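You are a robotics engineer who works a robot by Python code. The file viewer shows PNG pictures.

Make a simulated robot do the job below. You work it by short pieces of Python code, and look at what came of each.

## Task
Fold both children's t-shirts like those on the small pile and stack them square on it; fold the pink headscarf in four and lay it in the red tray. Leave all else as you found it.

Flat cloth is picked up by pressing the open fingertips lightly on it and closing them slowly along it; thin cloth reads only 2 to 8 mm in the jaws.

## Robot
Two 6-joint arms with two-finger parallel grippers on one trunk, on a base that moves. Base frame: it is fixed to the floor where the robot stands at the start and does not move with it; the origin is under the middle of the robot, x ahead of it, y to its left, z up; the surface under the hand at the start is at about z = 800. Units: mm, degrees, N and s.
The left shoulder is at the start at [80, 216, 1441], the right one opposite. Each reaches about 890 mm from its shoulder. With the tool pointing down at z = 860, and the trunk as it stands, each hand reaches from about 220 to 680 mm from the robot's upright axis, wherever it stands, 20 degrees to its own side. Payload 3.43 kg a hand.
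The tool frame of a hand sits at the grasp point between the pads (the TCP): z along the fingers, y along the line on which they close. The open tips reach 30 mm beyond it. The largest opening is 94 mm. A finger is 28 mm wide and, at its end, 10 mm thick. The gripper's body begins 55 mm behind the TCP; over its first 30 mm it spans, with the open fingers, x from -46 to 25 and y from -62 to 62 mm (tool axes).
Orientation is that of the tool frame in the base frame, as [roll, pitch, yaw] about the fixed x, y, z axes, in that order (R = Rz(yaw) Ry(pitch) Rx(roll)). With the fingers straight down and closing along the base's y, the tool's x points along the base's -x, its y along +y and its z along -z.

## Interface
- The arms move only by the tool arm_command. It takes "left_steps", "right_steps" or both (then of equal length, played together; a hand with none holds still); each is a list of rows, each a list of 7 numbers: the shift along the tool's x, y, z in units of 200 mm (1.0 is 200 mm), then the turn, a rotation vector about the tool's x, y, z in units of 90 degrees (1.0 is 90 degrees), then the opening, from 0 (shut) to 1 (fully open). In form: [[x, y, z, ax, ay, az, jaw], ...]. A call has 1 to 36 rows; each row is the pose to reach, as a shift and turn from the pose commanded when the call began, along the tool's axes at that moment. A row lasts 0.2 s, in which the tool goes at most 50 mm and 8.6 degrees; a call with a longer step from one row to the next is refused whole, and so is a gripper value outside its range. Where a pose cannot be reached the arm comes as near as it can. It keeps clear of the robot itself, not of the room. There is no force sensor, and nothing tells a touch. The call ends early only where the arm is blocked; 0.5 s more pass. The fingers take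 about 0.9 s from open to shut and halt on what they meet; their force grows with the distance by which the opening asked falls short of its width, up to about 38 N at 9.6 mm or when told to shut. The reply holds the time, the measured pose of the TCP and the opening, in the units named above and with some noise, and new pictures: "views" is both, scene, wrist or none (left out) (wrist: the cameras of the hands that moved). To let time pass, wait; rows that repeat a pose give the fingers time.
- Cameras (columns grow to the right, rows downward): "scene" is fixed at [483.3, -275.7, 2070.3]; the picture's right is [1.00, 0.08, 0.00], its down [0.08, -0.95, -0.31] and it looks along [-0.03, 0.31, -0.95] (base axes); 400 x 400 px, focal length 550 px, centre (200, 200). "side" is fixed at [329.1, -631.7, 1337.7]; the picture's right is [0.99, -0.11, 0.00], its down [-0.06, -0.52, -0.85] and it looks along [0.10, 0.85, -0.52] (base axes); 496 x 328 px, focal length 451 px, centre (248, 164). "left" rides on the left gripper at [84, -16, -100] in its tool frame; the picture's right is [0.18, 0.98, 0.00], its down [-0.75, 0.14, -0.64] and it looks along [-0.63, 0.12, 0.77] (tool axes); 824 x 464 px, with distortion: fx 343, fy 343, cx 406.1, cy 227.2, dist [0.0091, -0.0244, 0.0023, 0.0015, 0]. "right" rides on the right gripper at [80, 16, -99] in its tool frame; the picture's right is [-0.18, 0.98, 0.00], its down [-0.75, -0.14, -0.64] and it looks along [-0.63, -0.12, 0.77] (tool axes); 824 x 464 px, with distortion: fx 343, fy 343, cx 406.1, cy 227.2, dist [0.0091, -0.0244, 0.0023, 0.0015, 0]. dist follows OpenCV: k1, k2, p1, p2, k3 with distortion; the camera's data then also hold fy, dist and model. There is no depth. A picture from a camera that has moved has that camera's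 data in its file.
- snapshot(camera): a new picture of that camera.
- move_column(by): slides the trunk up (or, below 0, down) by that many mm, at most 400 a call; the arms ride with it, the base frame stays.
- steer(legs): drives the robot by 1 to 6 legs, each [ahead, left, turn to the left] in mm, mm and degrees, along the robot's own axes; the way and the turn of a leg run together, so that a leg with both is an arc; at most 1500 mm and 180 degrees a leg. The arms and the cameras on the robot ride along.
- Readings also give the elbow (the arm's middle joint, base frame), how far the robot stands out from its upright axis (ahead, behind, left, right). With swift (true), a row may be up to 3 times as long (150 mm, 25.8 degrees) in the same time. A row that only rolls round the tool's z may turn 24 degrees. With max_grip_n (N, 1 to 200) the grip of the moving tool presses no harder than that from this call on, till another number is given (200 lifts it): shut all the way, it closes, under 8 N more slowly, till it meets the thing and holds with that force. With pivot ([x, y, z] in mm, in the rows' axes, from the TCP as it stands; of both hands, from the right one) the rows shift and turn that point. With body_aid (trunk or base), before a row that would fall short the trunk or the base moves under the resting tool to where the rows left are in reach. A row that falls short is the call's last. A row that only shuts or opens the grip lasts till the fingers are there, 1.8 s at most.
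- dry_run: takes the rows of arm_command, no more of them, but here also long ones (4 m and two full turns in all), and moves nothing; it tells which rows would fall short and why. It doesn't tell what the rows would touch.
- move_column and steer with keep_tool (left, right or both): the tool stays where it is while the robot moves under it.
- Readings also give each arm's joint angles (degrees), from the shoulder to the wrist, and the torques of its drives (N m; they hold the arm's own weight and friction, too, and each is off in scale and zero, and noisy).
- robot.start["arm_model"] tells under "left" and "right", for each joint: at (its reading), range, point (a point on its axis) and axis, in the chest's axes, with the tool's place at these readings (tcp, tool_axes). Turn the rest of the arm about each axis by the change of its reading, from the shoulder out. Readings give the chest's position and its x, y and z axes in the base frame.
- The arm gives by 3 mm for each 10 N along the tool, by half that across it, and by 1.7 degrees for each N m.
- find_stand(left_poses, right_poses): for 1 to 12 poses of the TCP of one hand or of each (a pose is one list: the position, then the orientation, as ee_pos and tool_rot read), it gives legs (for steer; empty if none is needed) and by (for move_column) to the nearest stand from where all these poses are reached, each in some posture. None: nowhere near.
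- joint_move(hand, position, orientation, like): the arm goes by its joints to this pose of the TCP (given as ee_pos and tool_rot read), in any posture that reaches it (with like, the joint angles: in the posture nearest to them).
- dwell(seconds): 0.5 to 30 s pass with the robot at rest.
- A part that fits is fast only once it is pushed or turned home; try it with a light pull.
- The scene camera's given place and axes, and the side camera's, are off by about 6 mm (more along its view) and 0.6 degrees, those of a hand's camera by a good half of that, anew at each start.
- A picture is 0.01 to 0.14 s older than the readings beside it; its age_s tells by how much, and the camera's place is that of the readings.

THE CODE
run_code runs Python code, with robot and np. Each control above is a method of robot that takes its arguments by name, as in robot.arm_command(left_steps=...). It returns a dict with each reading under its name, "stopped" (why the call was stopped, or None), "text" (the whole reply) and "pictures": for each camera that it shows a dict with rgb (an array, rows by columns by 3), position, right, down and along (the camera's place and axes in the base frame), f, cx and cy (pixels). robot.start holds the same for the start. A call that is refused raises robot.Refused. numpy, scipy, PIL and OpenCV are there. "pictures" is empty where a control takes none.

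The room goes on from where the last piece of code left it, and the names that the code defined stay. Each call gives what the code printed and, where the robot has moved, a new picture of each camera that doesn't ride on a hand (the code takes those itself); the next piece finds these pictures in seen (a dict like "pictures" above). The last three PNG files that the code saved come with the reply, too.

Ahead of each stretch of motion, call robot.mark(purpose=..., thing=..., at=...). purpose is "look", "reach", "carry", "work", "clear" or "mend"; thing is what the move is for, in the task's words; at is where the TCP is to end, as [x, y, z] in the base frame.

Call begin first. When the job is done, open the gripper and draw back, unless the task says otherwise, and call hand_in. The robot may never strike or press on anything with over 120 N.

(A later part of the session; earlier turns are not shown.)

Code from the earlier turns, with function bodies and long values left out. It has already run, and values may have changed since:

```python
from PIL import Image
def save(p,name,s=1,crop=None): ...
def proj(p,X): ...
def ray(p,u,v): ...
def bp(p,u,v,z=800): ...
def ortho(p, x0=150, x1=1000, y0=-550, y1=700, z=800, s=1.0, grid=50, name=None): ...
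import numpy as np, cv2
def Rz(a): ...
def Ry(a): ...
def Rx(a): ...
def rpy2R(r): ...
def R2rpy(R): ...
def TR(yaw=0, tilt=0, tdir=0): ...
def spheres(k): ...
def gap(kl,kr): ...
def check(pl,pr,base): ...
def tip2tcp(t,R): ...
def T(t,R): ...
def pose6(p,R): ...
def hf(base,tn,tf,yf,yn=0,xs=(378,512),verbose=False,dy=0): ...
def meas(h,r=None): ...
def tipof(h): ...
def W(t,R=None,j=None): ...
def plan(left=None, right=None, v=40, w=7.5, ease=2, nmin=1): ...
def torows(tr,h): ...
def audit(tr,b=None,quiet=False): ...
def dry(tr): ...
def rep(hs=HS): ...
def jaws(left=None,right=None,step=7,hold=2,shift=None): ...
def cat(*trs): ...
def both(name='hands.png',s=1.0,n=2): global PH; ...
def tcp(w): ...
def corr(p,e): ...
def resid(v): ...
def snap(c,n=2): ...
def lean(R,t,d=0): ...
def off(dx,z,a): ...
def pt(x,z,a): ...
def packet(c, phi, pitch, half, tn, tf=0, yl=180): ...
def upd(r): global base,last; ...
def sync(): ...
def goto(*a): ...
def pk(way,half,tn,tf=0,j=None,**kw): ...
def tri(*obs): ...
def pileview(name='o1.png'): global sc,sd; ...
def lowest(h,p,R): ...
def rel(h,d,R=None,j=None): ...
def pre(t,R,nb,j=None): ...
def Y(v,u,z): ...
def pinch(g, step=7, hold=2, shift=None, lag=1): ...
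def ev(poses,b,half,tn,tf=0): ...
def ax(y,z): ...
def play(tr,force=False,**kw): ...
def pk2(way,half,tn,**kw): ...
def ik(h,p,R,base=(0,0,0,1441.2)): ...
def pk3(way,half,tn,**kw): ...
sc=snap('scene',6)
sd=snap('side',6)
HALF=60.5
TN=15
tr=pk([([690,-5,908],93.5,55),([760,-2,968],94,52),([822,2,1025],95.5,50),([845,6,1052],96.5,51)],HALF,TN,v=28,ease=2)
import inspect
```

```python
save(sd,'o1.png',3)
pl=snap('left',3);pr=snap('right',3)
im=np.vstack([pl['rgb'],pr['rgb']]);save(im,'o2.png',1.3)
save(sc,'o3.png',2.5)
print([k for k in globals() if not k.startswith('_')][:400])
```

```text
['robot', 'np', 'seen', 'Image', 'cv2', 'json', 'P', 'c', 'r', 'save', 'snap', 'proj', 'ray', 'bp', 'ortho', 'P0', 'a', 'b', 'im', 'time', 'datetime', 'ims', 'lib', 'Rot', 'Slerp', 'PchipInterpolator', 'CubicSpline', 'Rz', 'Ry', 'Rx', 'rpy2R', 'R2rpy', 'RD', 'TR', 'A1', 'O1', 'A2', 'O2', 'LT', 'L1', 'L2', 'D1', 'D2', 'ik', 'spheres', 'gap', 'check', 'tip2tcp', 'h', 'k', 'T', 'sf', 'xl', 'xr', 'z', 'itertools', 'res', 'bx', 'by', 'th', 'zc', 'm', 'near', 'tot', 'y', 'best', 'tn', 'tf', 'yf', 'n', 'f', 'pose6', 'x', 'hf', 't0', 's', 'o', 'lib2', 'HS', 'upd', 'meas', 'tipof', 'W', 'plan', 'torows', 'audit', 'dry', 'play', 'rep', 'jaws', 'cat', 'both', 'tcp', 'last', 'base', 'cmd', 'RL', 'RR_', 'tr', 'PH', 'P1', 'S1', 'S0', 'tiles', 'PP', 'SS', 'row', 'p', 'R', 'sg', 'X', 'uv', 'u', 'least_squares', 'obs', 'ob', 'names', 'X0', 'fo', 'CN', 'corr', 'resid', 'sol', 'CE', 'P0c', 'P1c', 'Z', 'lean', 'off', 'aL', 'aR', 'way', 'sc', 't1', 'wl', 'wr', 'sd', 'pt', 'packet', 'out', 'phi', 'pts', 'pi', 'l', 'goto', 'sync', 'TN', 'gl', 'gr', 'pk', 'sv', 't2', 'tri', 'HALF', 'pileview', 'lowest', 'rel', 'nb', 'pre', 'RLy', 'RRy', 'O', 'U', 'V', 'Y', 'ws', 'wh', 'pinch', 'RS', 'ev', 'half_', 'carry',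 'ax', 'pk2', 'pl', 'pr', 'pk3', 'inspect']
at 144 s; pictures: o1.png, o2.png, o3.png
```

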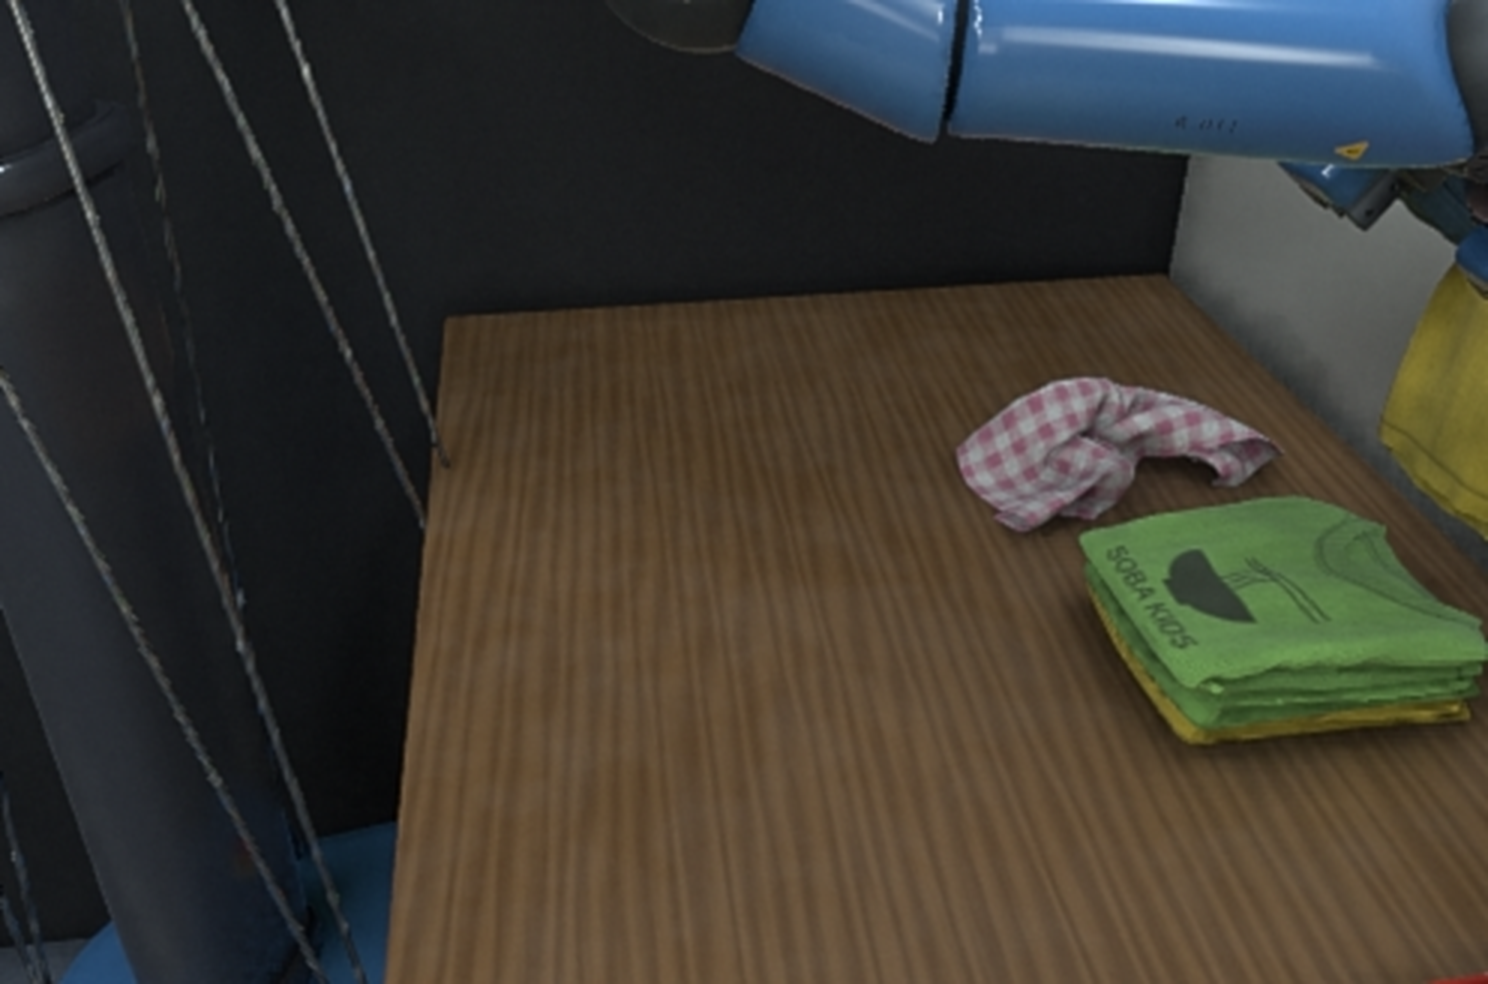

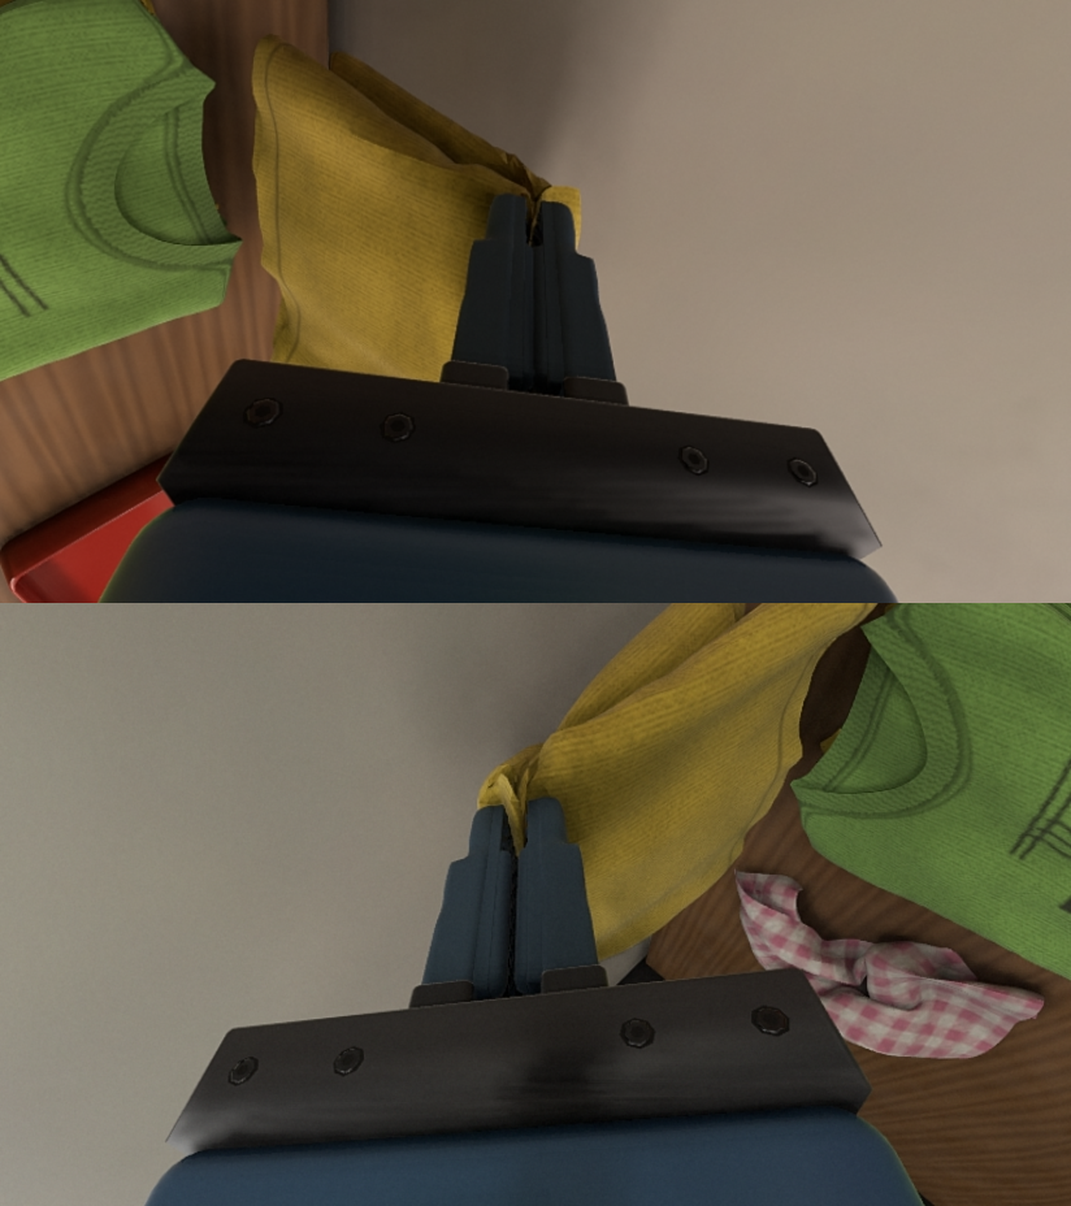

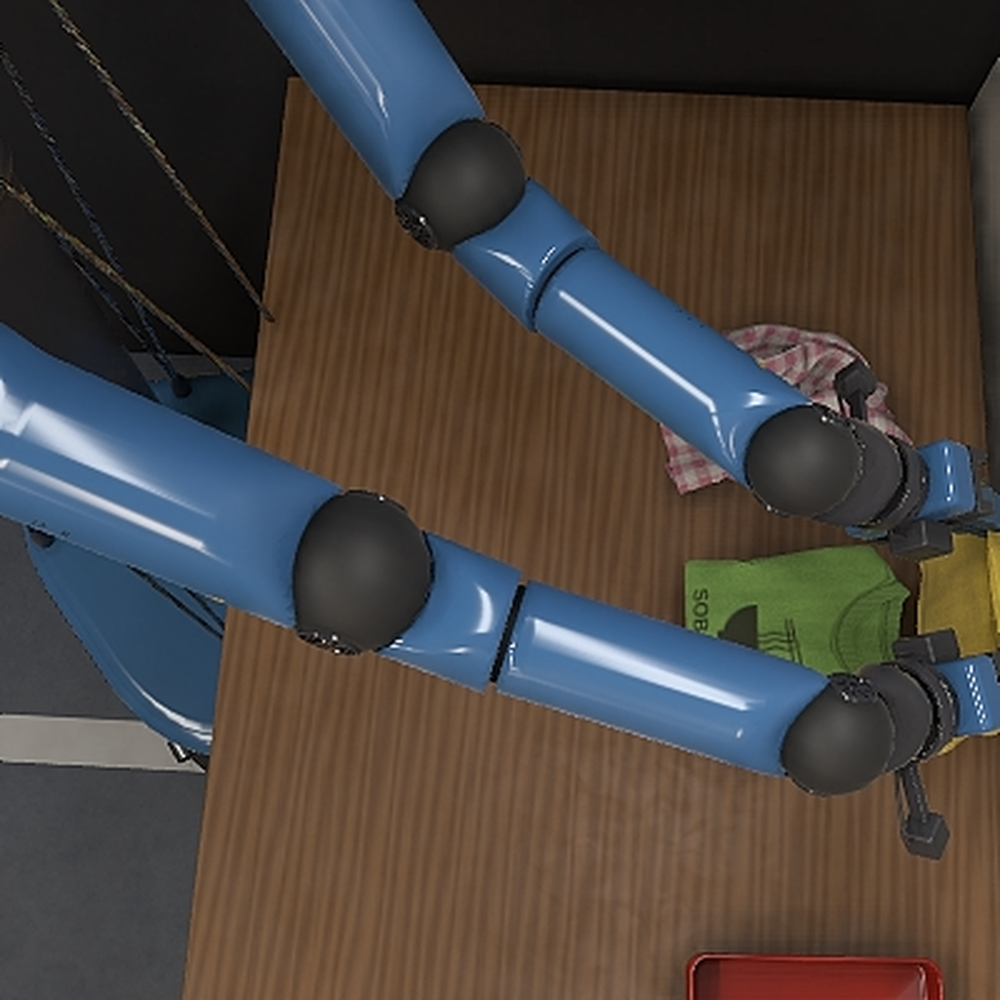

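```python
TN=17
robot.mark(purpose='carry',thing='yellow t-shirt',at=[775,8,990])
tr=pk([([846,12,1012],96.5,51),([820,12,997],96.5,51),([778,9,973],96.5,52)],HALF,TN,v=18)
audit(tr);play(tr)
pileview('o1.png')
pl=snap('left',3);pr=snap('right',3)
im=np.vstack([pl['rgb'],pr['rgb']]);save(im,'o2.png',1.3)
```

```text
rows 9 margins L,R,gap [19. -6. 48.] at [3 2 0]
Traceback (most recent call last):
  File "code76", line 4, in <module>
    audit(tr);play(tr)
              ~~~~^^^^
  File "code59", line 8, in play
    if 'every row is in reach' not in d and not force: raise RuntimeError('dry run: '+d)
                                                       ^^^^^^^^^^^^^^^^^^^^^^^^^^^^^^^^^
RuntimeError: dry run: right hand would fall short: row 3, 4 (row 3: the arm is stretched; short by 6.0 mm and 0.0 degrees; another posture of the arm reaches the last pose; with body_aid the robot looks for a place from which the rows are in reach)
at 144 s; pictures: scene, side
```

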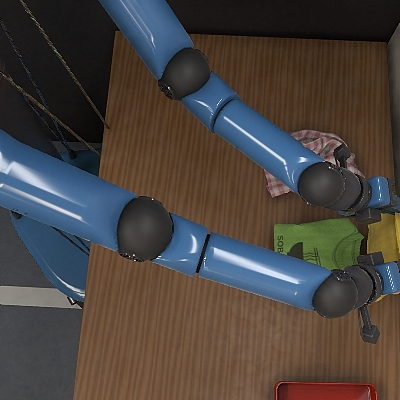

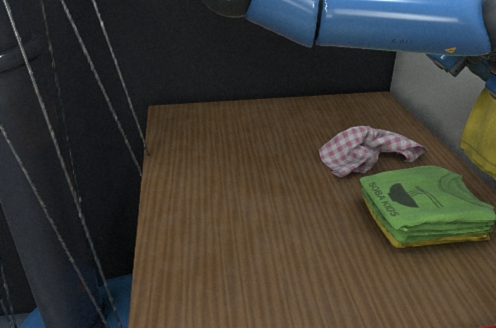

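```python
tr=pk([([840,12,1016],96.5,55),([818,12,999],96.5,55),([778,9,973],96.5,55)],HALF,TN,v=18)
audit(tr);play(tr)
pileview('o1.png')
pl=snap('left',3);pr=snap('right',3)
im=np.vstack([pl['rgb'],pr['rgb']]);save(im,'o2.png',1.3)
```

```text
rows 9 margins L,R,gap [22. -2. 48.] at [3 2 0]
left tip [771.4  69.4 972.9] err [ 0.3  0.2 -0.1] rot 0.2 open 3.6 tq [0.16, 17.82, -0.5, 7.24, -0.72, 0.32, -0.07]
right tip [781.1 -50.6 974.4] err [-0.5  1.  -0.9] rot 0.4 open 6.3 tq [0.47, 14.85, 0.05, 6.01, 0.36, 0.76, -0.17]
t 146.4 base (59.7, 223.8, -18.2, 1441.0)
at 146 s; pictures: scene, side, o1.png, o2.png
```

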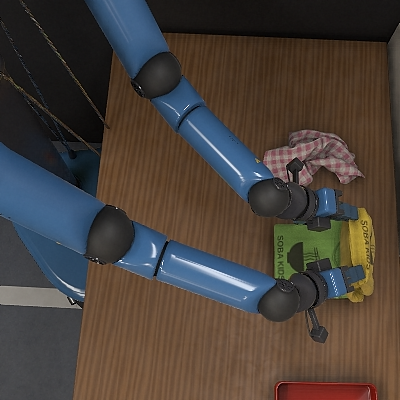

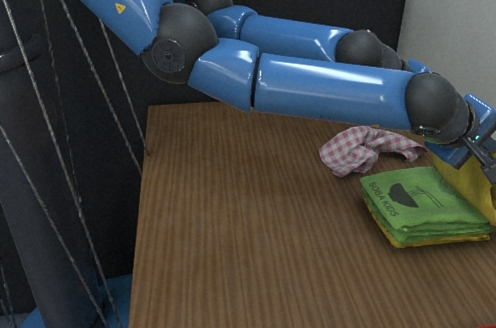

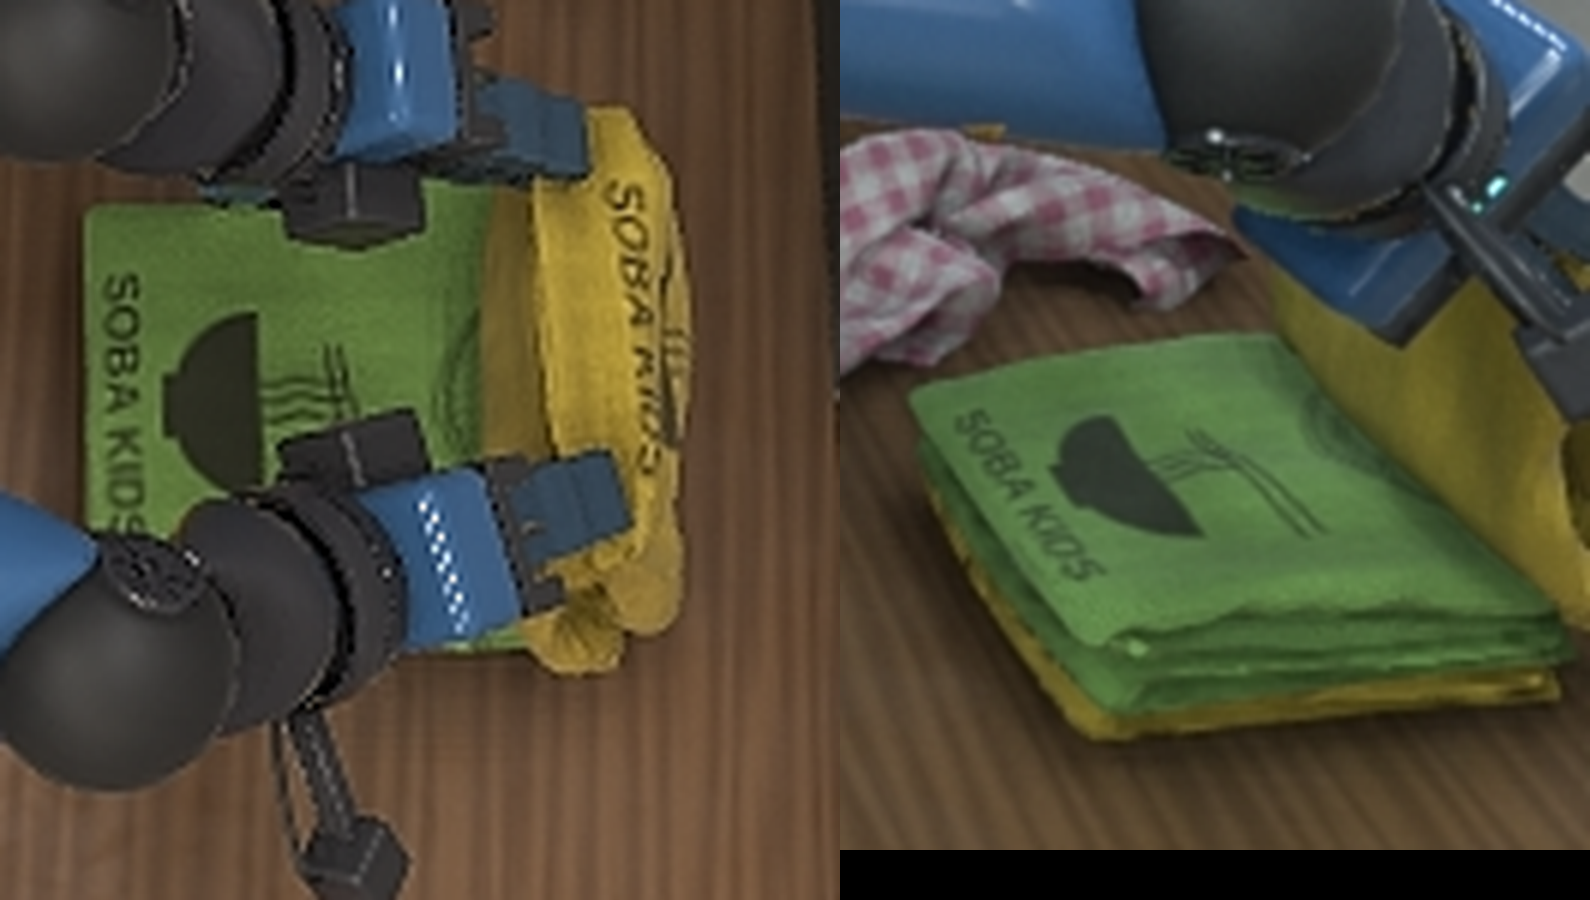

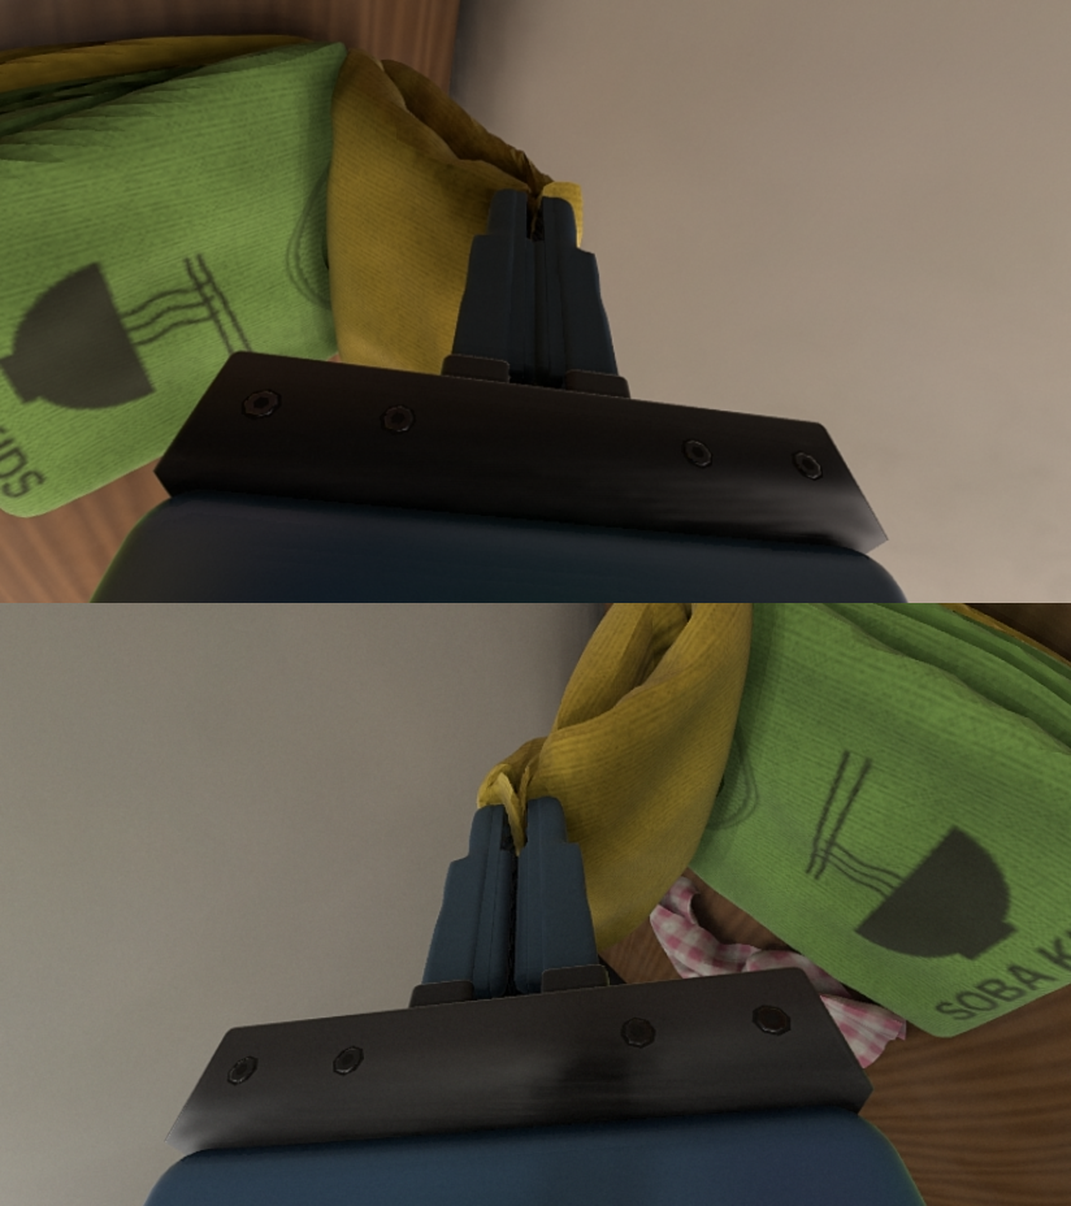

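```python
robot.mark(purpose='carry',thing='yellow t-shirt',at=[645,-4,902])
tr=pk([([724,4,930],96,55),([670,-3,887],95.5,55)],HALF,TN,v=18)
audit(tr);play(tr)
pileview('o1.png')
pl=snap('left',3);pr=snap('right',3)
im=np.vstack([pl['rgb'],pr['rgb']]);save(im,'o2.png',1.3)
_=ortho(sc,560,900,-160,160,z=876,s=3,grid=20,name='o3.png')
```

```text
rows 10 margins L,R,gap [24. 15. 51.] at [9 0 3]
left tip [664.8  57.5 886.7] err [ 0.6  0.2 -0.3] rot 0.2 open 3.6 tq [0.26, 14.77, -0.62, 6.65, -0.69, 0.09, -0.08]
right tip [672.  -62.9 888.6] err [-0.4  0.5 -0.7] rot 0.3 open 6.3 tq [0.15, 11.18, 0.19, 6.13, 0.31, 0.65, -0.11]
t 148.8 base (59.6, 223.8, -18.2, 1441.0)
at 149 s; pictures: scene, side, o1.png, o2.png, o3.png
```

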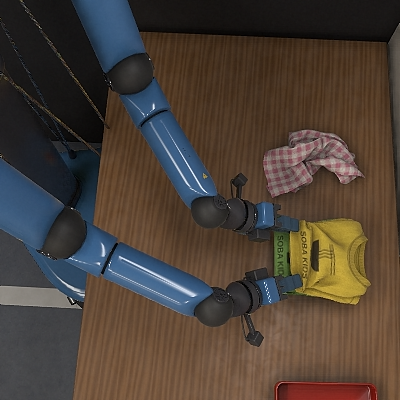

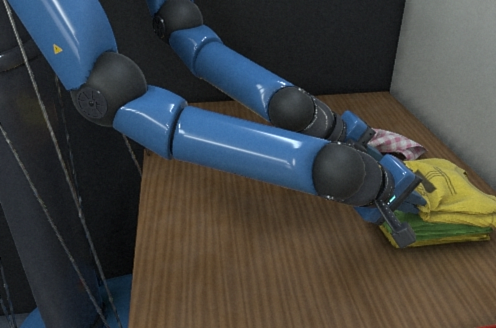

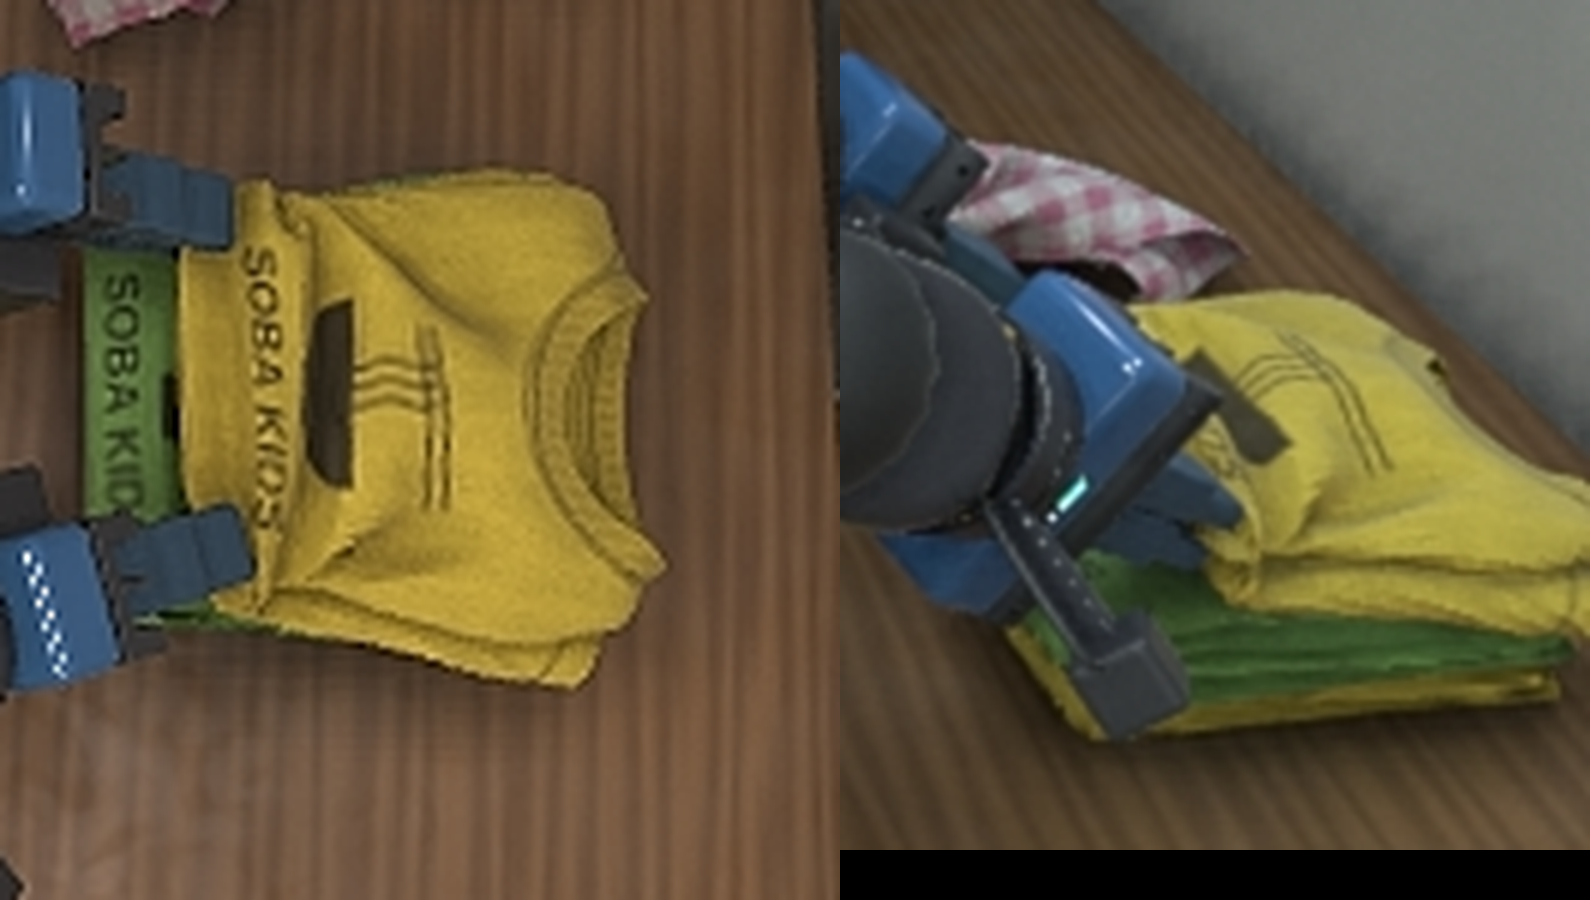

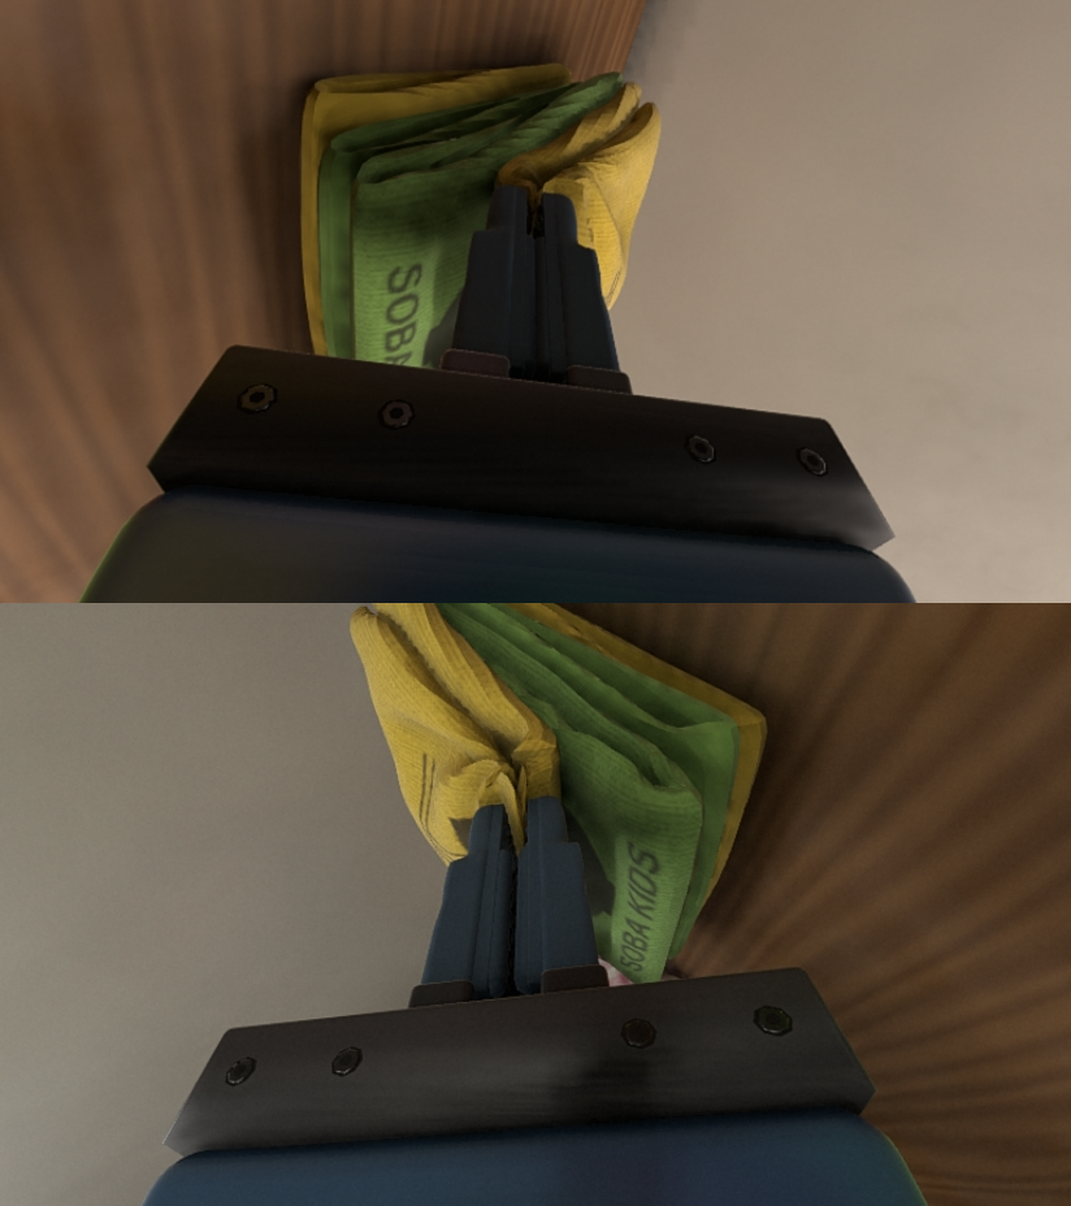

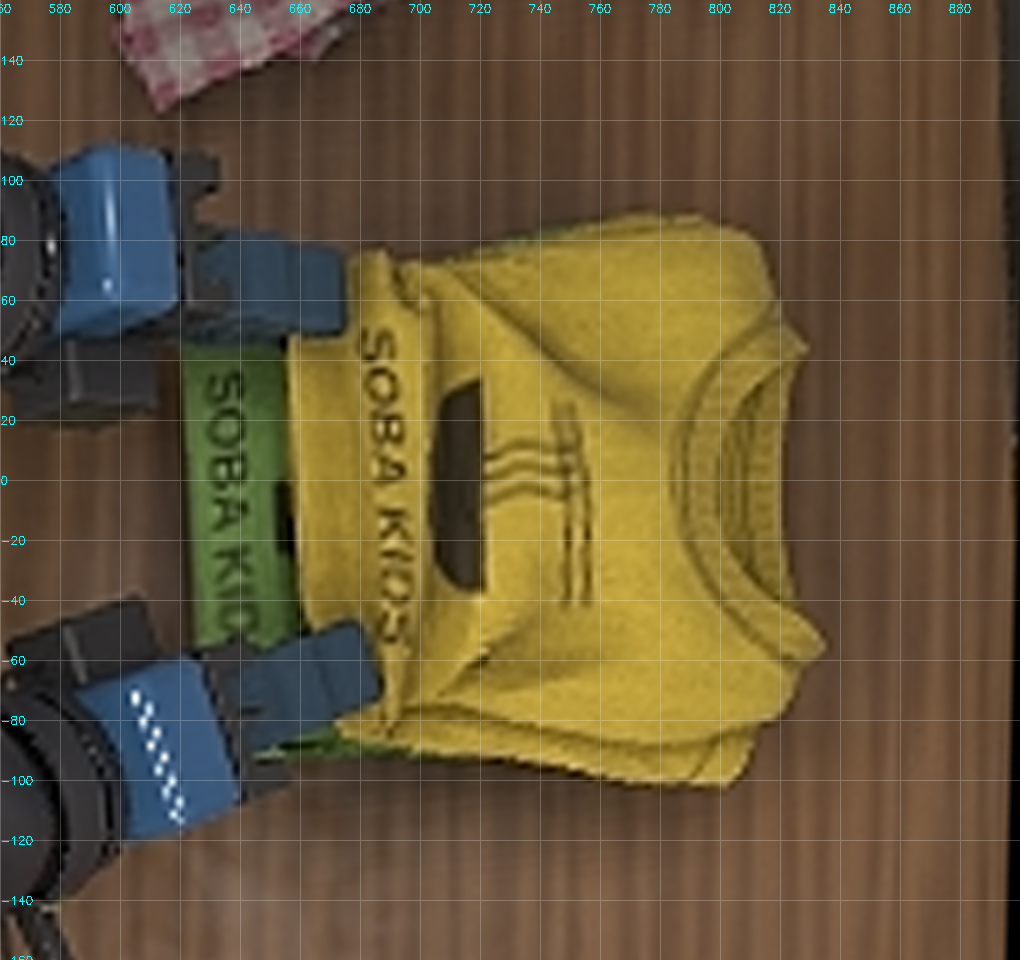

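```python
robot.mark(purpose='carry',thing='yellow t-shirt',at=[636,-4,901])
tr=pk([([660,-4,884],95,55)],HALF,TN,v=10)
play(tr)
robot.mark(purpose='clear',thing='yellow t-shirt',at=[560,-4,960])
tr=plan(left=[rel('left',[0,0,4],None,28)],right=[rel('right',[0,0,4],None,28)],nmin=4)
play(tr)
tr=plan(left=[rel('left',[-20,0,1]),rel('left',[-45,0,8]),rel('left',[-90,10,60])],right=[rel('right',[-20,0,1]),rel('right',[-45,0,8]),rel('right',[-90,-10,60])],v=22)
audit(tr);play(tr)
pileview('o1.png')
pl=snap('left',3);pr=snap('right',3)
im=np.vstack([pl['rgb'],pr['rgb']]);save(im,'o2.png',1.3)
_=ortho(sc,560,900,-160,160,z=876,s=3,grid=20,name='o3.png')
```

```text
left tip [654.9  56.5 883.6] err [ 0.2  0.2 -0.4] rot 0.1 open 3.6 tq [-0.27, 13.91, -0.54, 7.04, -0.82, 0.05, -0.02]
right tip [661.3 -63.7 885.2] err [-0.6  0.7 -1.1] rot 0.3 open 6.3 tq [0.03, 10.52, -0.19, 6.02, 0.33, 0.53, -0.09]
t 150.0 base (59.8, 223.7, -18.2, 1441.0)
left tip [655.5  56.7 887.4] err [ 0.8  0.5 -0.6] rot 0.1 open 27.6 tq [-0.06, 14.2, -0.56, 6.66, -0.83, 0.26, -0.05]
right tip [661.5 -64.6 889.1] err [-0.4 -0.1 -1.2] rot 0.2 open 27.9 tq [-0.85, 10.44, 0.01, 5.94, 0.36, 0.54, -0.09]
t 151.1 base (59.4, 223.8, -18.2, 1441.0)
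rows 8 margins L,R,gap [13. 25. 51.] at [7 0 0]
left tip [565.4  66.4 947.6] err [ 0.7  0.2 -0.4] rot 0.1 open 27.6 tq [-0.12, 11.55, -0.62, 6.76, -0.94, 0.26, -0.11]
right tip [570.9 -74.5 949.9] err [-1.   0.  -0.4] rot 0.2 open 27.9 tq [-0.46, 7.26, -0.09, 6.29, 0.5, 0.72, -0.14]
t 153.2 base (59.6, 223.8, -18.2, 1441.0)
at 153 s; pictures: scene, side, o1.png, o2.png, o3.png
```

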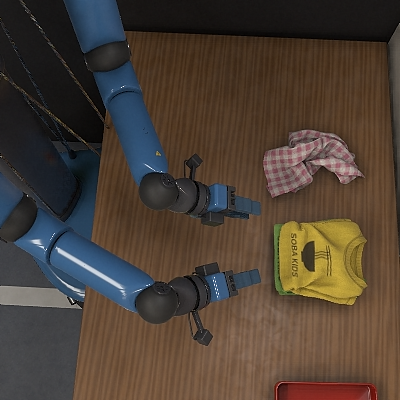

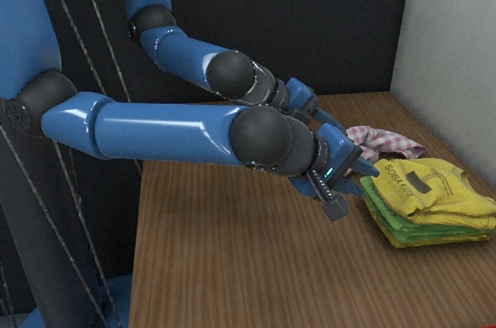

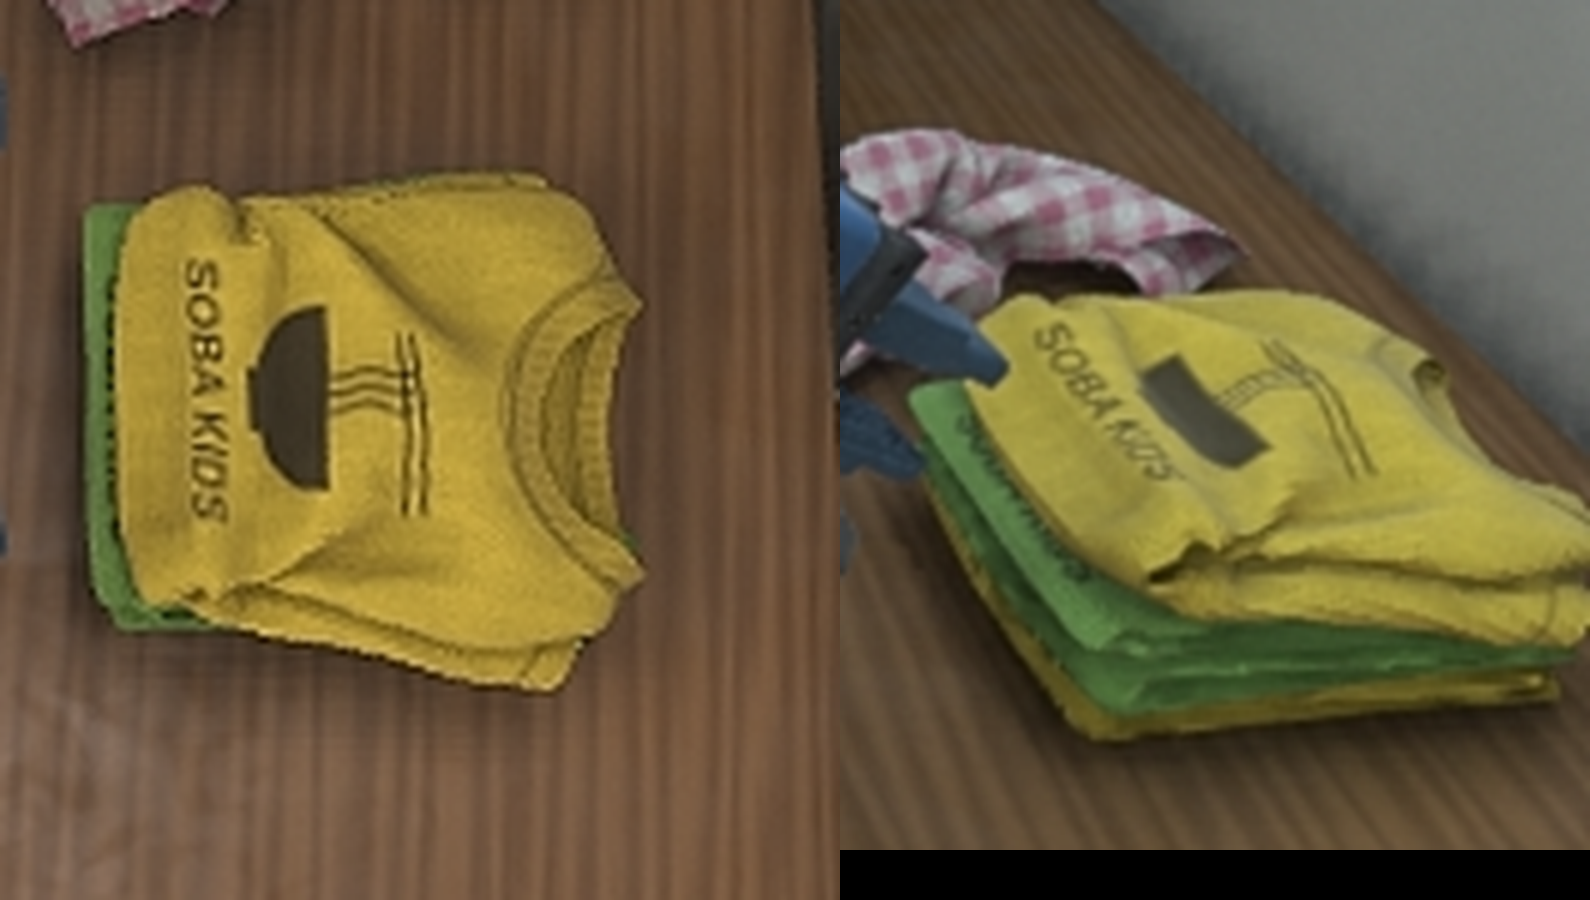

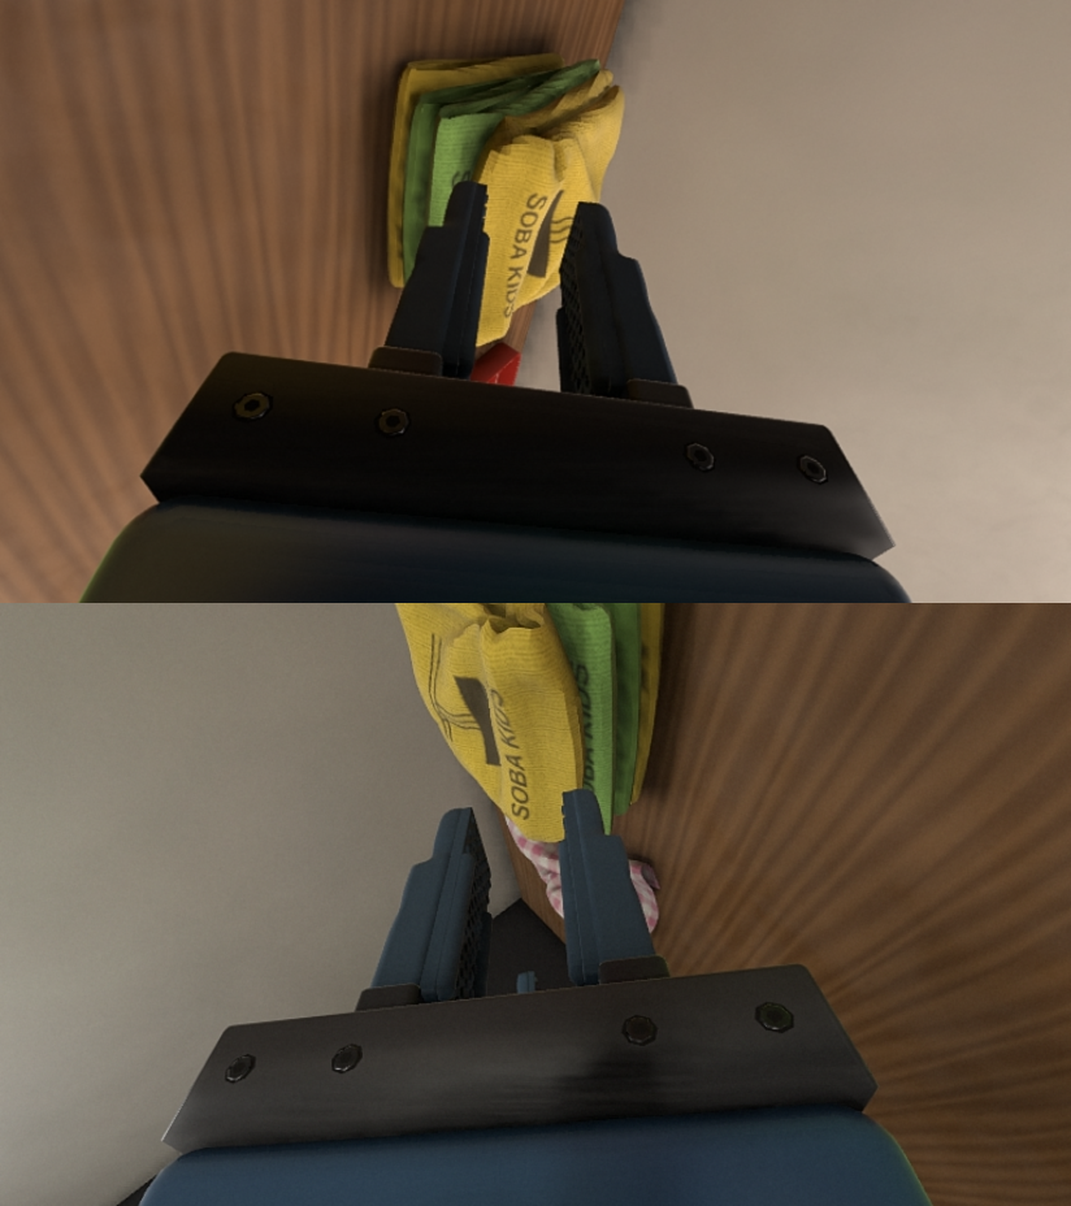

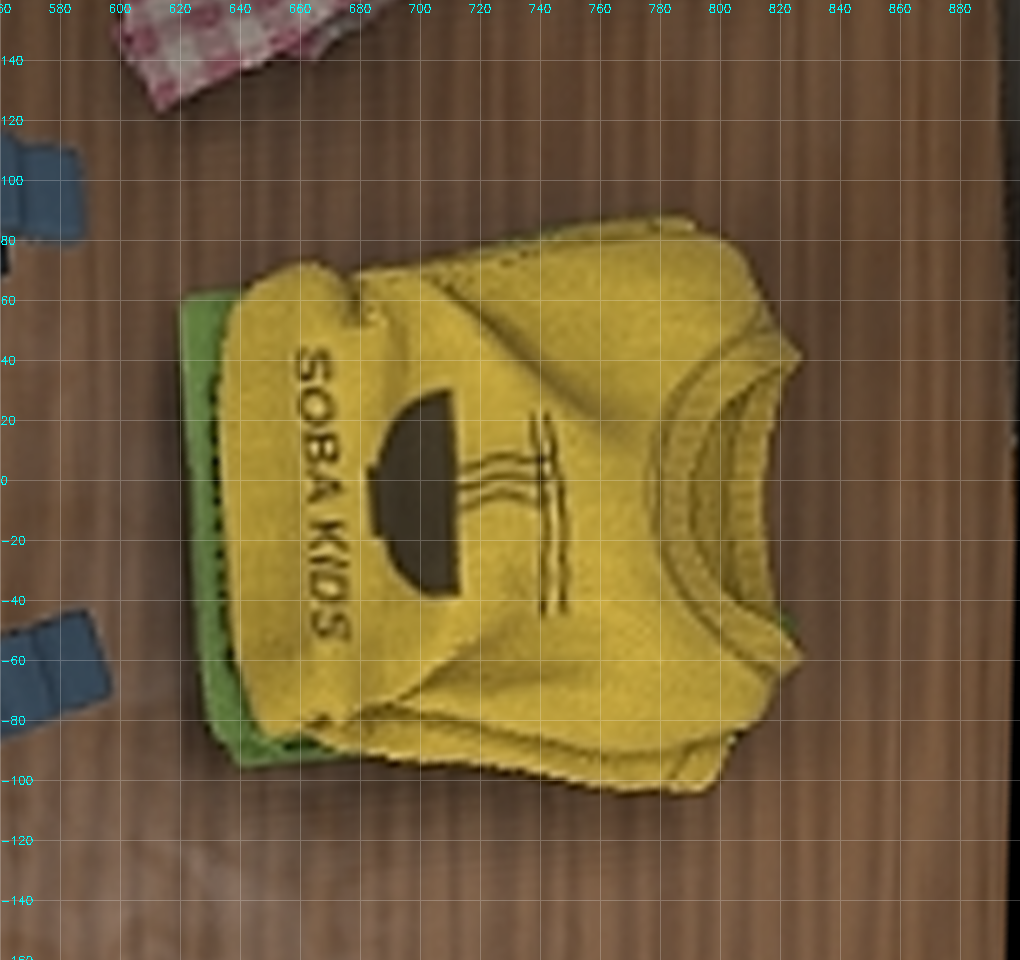

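```python
def gridimg(p,crop,s,step=10):
    a=np.array(Image.fromarray(p['rgb']).crop(crop).resize((int((crop[2]-crop[0])*s),int((crop[3]-crop[1])*s)),Image.LANCZOS))
    ov=a.copy()
    for u in range(int(np.ceil(crop[0]/step))*step,crop[2],step):
        x=int((u-crop[0])*s); cv2.line(ov,(x,0),(x,a.shape[0]),(255,255,255),1)
    for v in range(int(np.ceil(crop[1]/step))*step,crop[3],step):
        y=int((v-crop[1])*s); cv2.line(ov,(0,y),(a.shape[1],y),(255,255,255),1)
    a=cv2.addWeighted(a,0.8,ov,0.2,0)
    for u in range(int(np.ceil(crop[0]/step))*step,crop[2],step):
        cv2.putText(a,str(u),(int((u-crop[0])*s)-12,12),0,0.4,(0,255,255),1)
    for v in range(int(np.ceil(crop[1]/step))*step,crop[3],step):
        cv2.putText(a,str(v),(0,int((v-crop[1])*s)+4),0,0.4,(0,255,255),1)
    return a
# pixel coordinates read from the crops of o1.png
def S(u,v): return (sc,260+u/6,190+v/6)
def D(u,v): return (sd,346+(u-840)/5,100+v/5)
for n,a,b in [('S left',(202,262),(1048,328)),('S right',(212,520),(1165,478)),('bowl L',(327,308),(1180,355)),('bowl R',(328,490),(1270,448)),('stick L',(405,335),(1278,342)),('stick R',(412,513),(1362,474)),('collar L',(643,302),(1443,365)),('hump R',(200,585),(1195,540)),('hump L',(200,187),(1030,295))]:
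    print(n,tri(S(*a),D(*b)))
Image.fromarray(gridimg(pl,(290,20,520,300),4,20)).save('o1.png')
Image.fromarray(gridimg(pr,(290,0,540,220),4,20)).save('o2.png')
```

```text
S left (array([660.9,  37.7, 896.8]), [0.0, 0.1])
S right (array([667. , -55.6, 894.4]), [0.7, 1.0])
bowl L (array([708.3,  26.6, 888.6]), [0.1, 0.1])
bowl R (array([709.2, -41.7, 893.9]), [0.1, 0.2])
stick L (array([736.1,  15.3, 899.6]), [0.8, 1.0])
stick R (array([742.1, -45.6, 883.2]), [0.1, 0.1])
collar L (array([829.9,  46.6, 862.4]), [0.7, 0.9])
hump R (array([666.5, -78.8, 886.4]), [0.2, 0.3])
hump L (array([662. ,  65.5, 895. ]), [1.2, 1.5])
at 153 s; pictures: o1.png, o2.png
```

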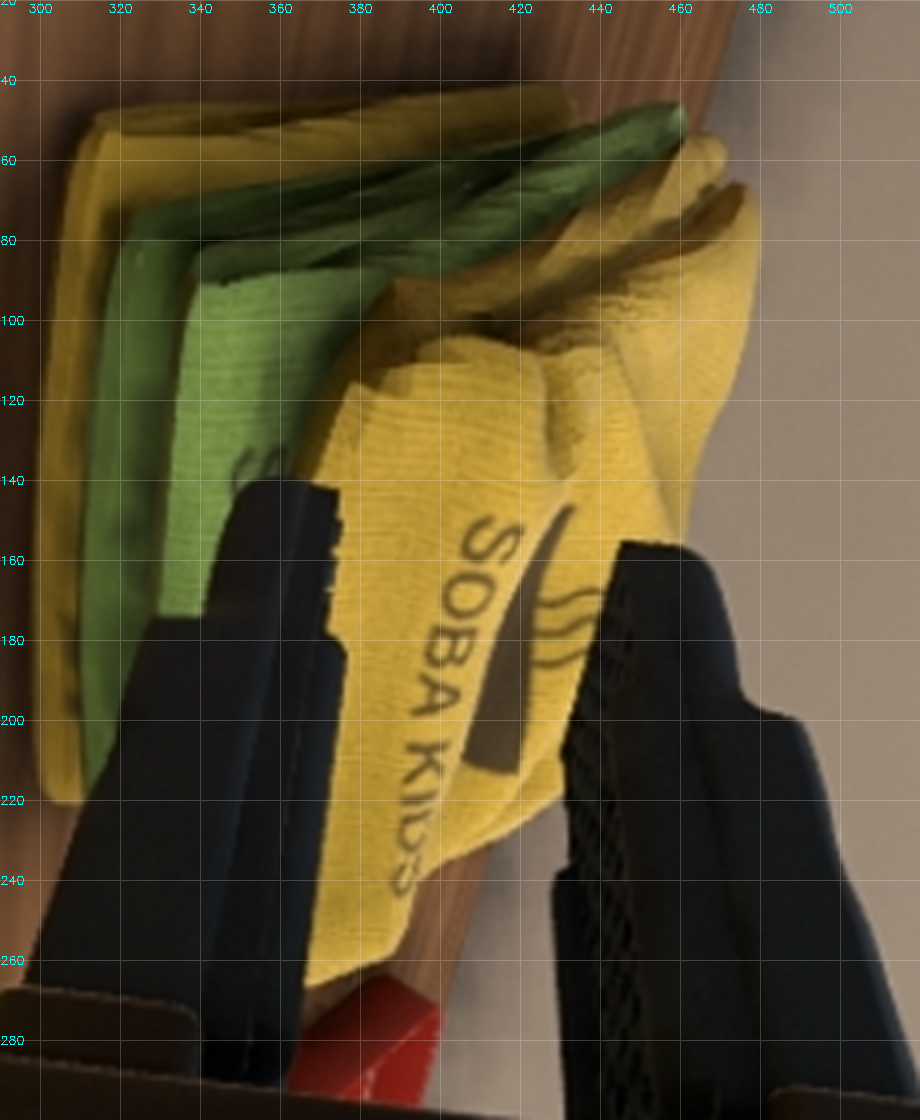

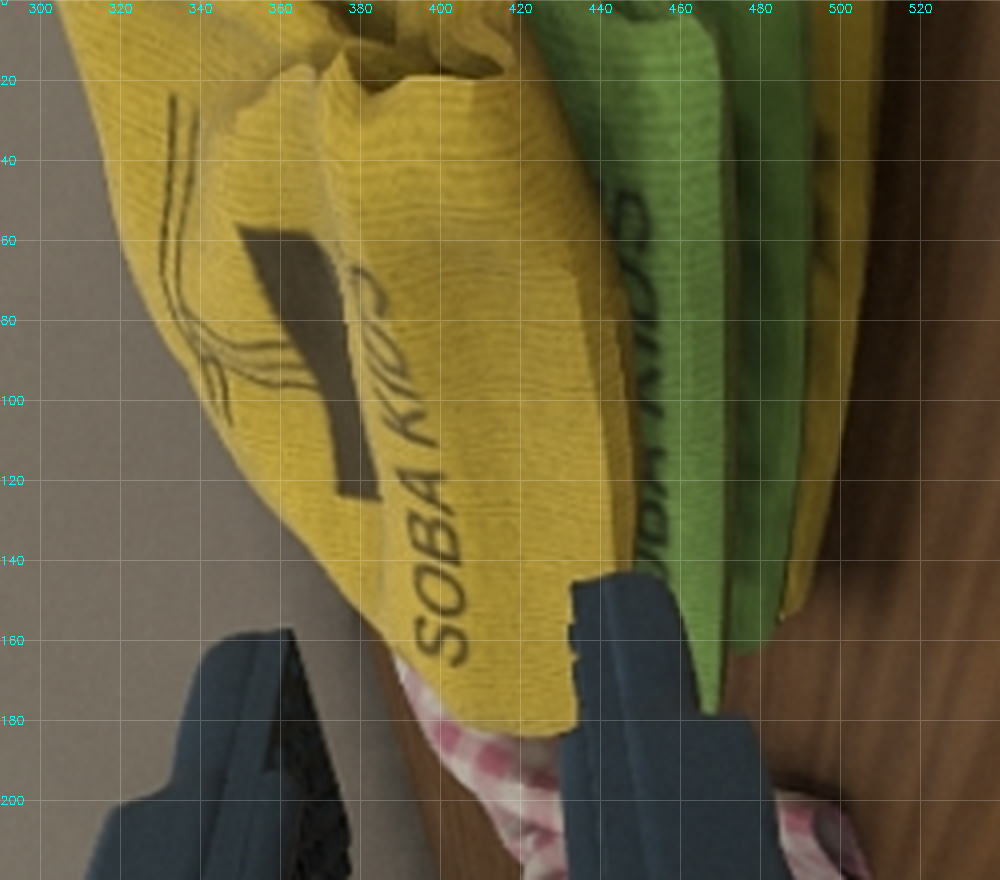

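```python
for n,a,b in [('gS left',(122,290),(972,415)),('gS right',(130,528),(1088,568)),('gbowl L',(258,313),(1115,415)),('gbowl R',(262,488),(1200,537)),('gstick L',(335,345),(1193,433)),('gcorner L',(88,207),(908,390))]:
    print(n,tri(S(*a),D(*b)))
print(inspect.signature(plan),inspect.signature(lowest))
```

```text
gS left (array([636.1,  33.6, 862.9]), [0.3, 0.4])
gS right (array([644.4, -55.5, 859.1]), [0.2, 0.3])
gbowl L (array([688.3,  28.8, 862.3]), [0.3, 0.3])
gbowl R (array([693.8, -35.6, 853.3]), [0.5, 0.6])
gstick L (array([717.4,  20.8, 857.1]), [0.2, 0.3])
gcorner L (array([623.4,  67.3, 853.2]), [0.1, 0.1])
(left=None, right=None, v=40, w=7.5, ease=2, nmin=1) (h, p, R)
at 153 s; pictures: none, as the robot has not moved
```

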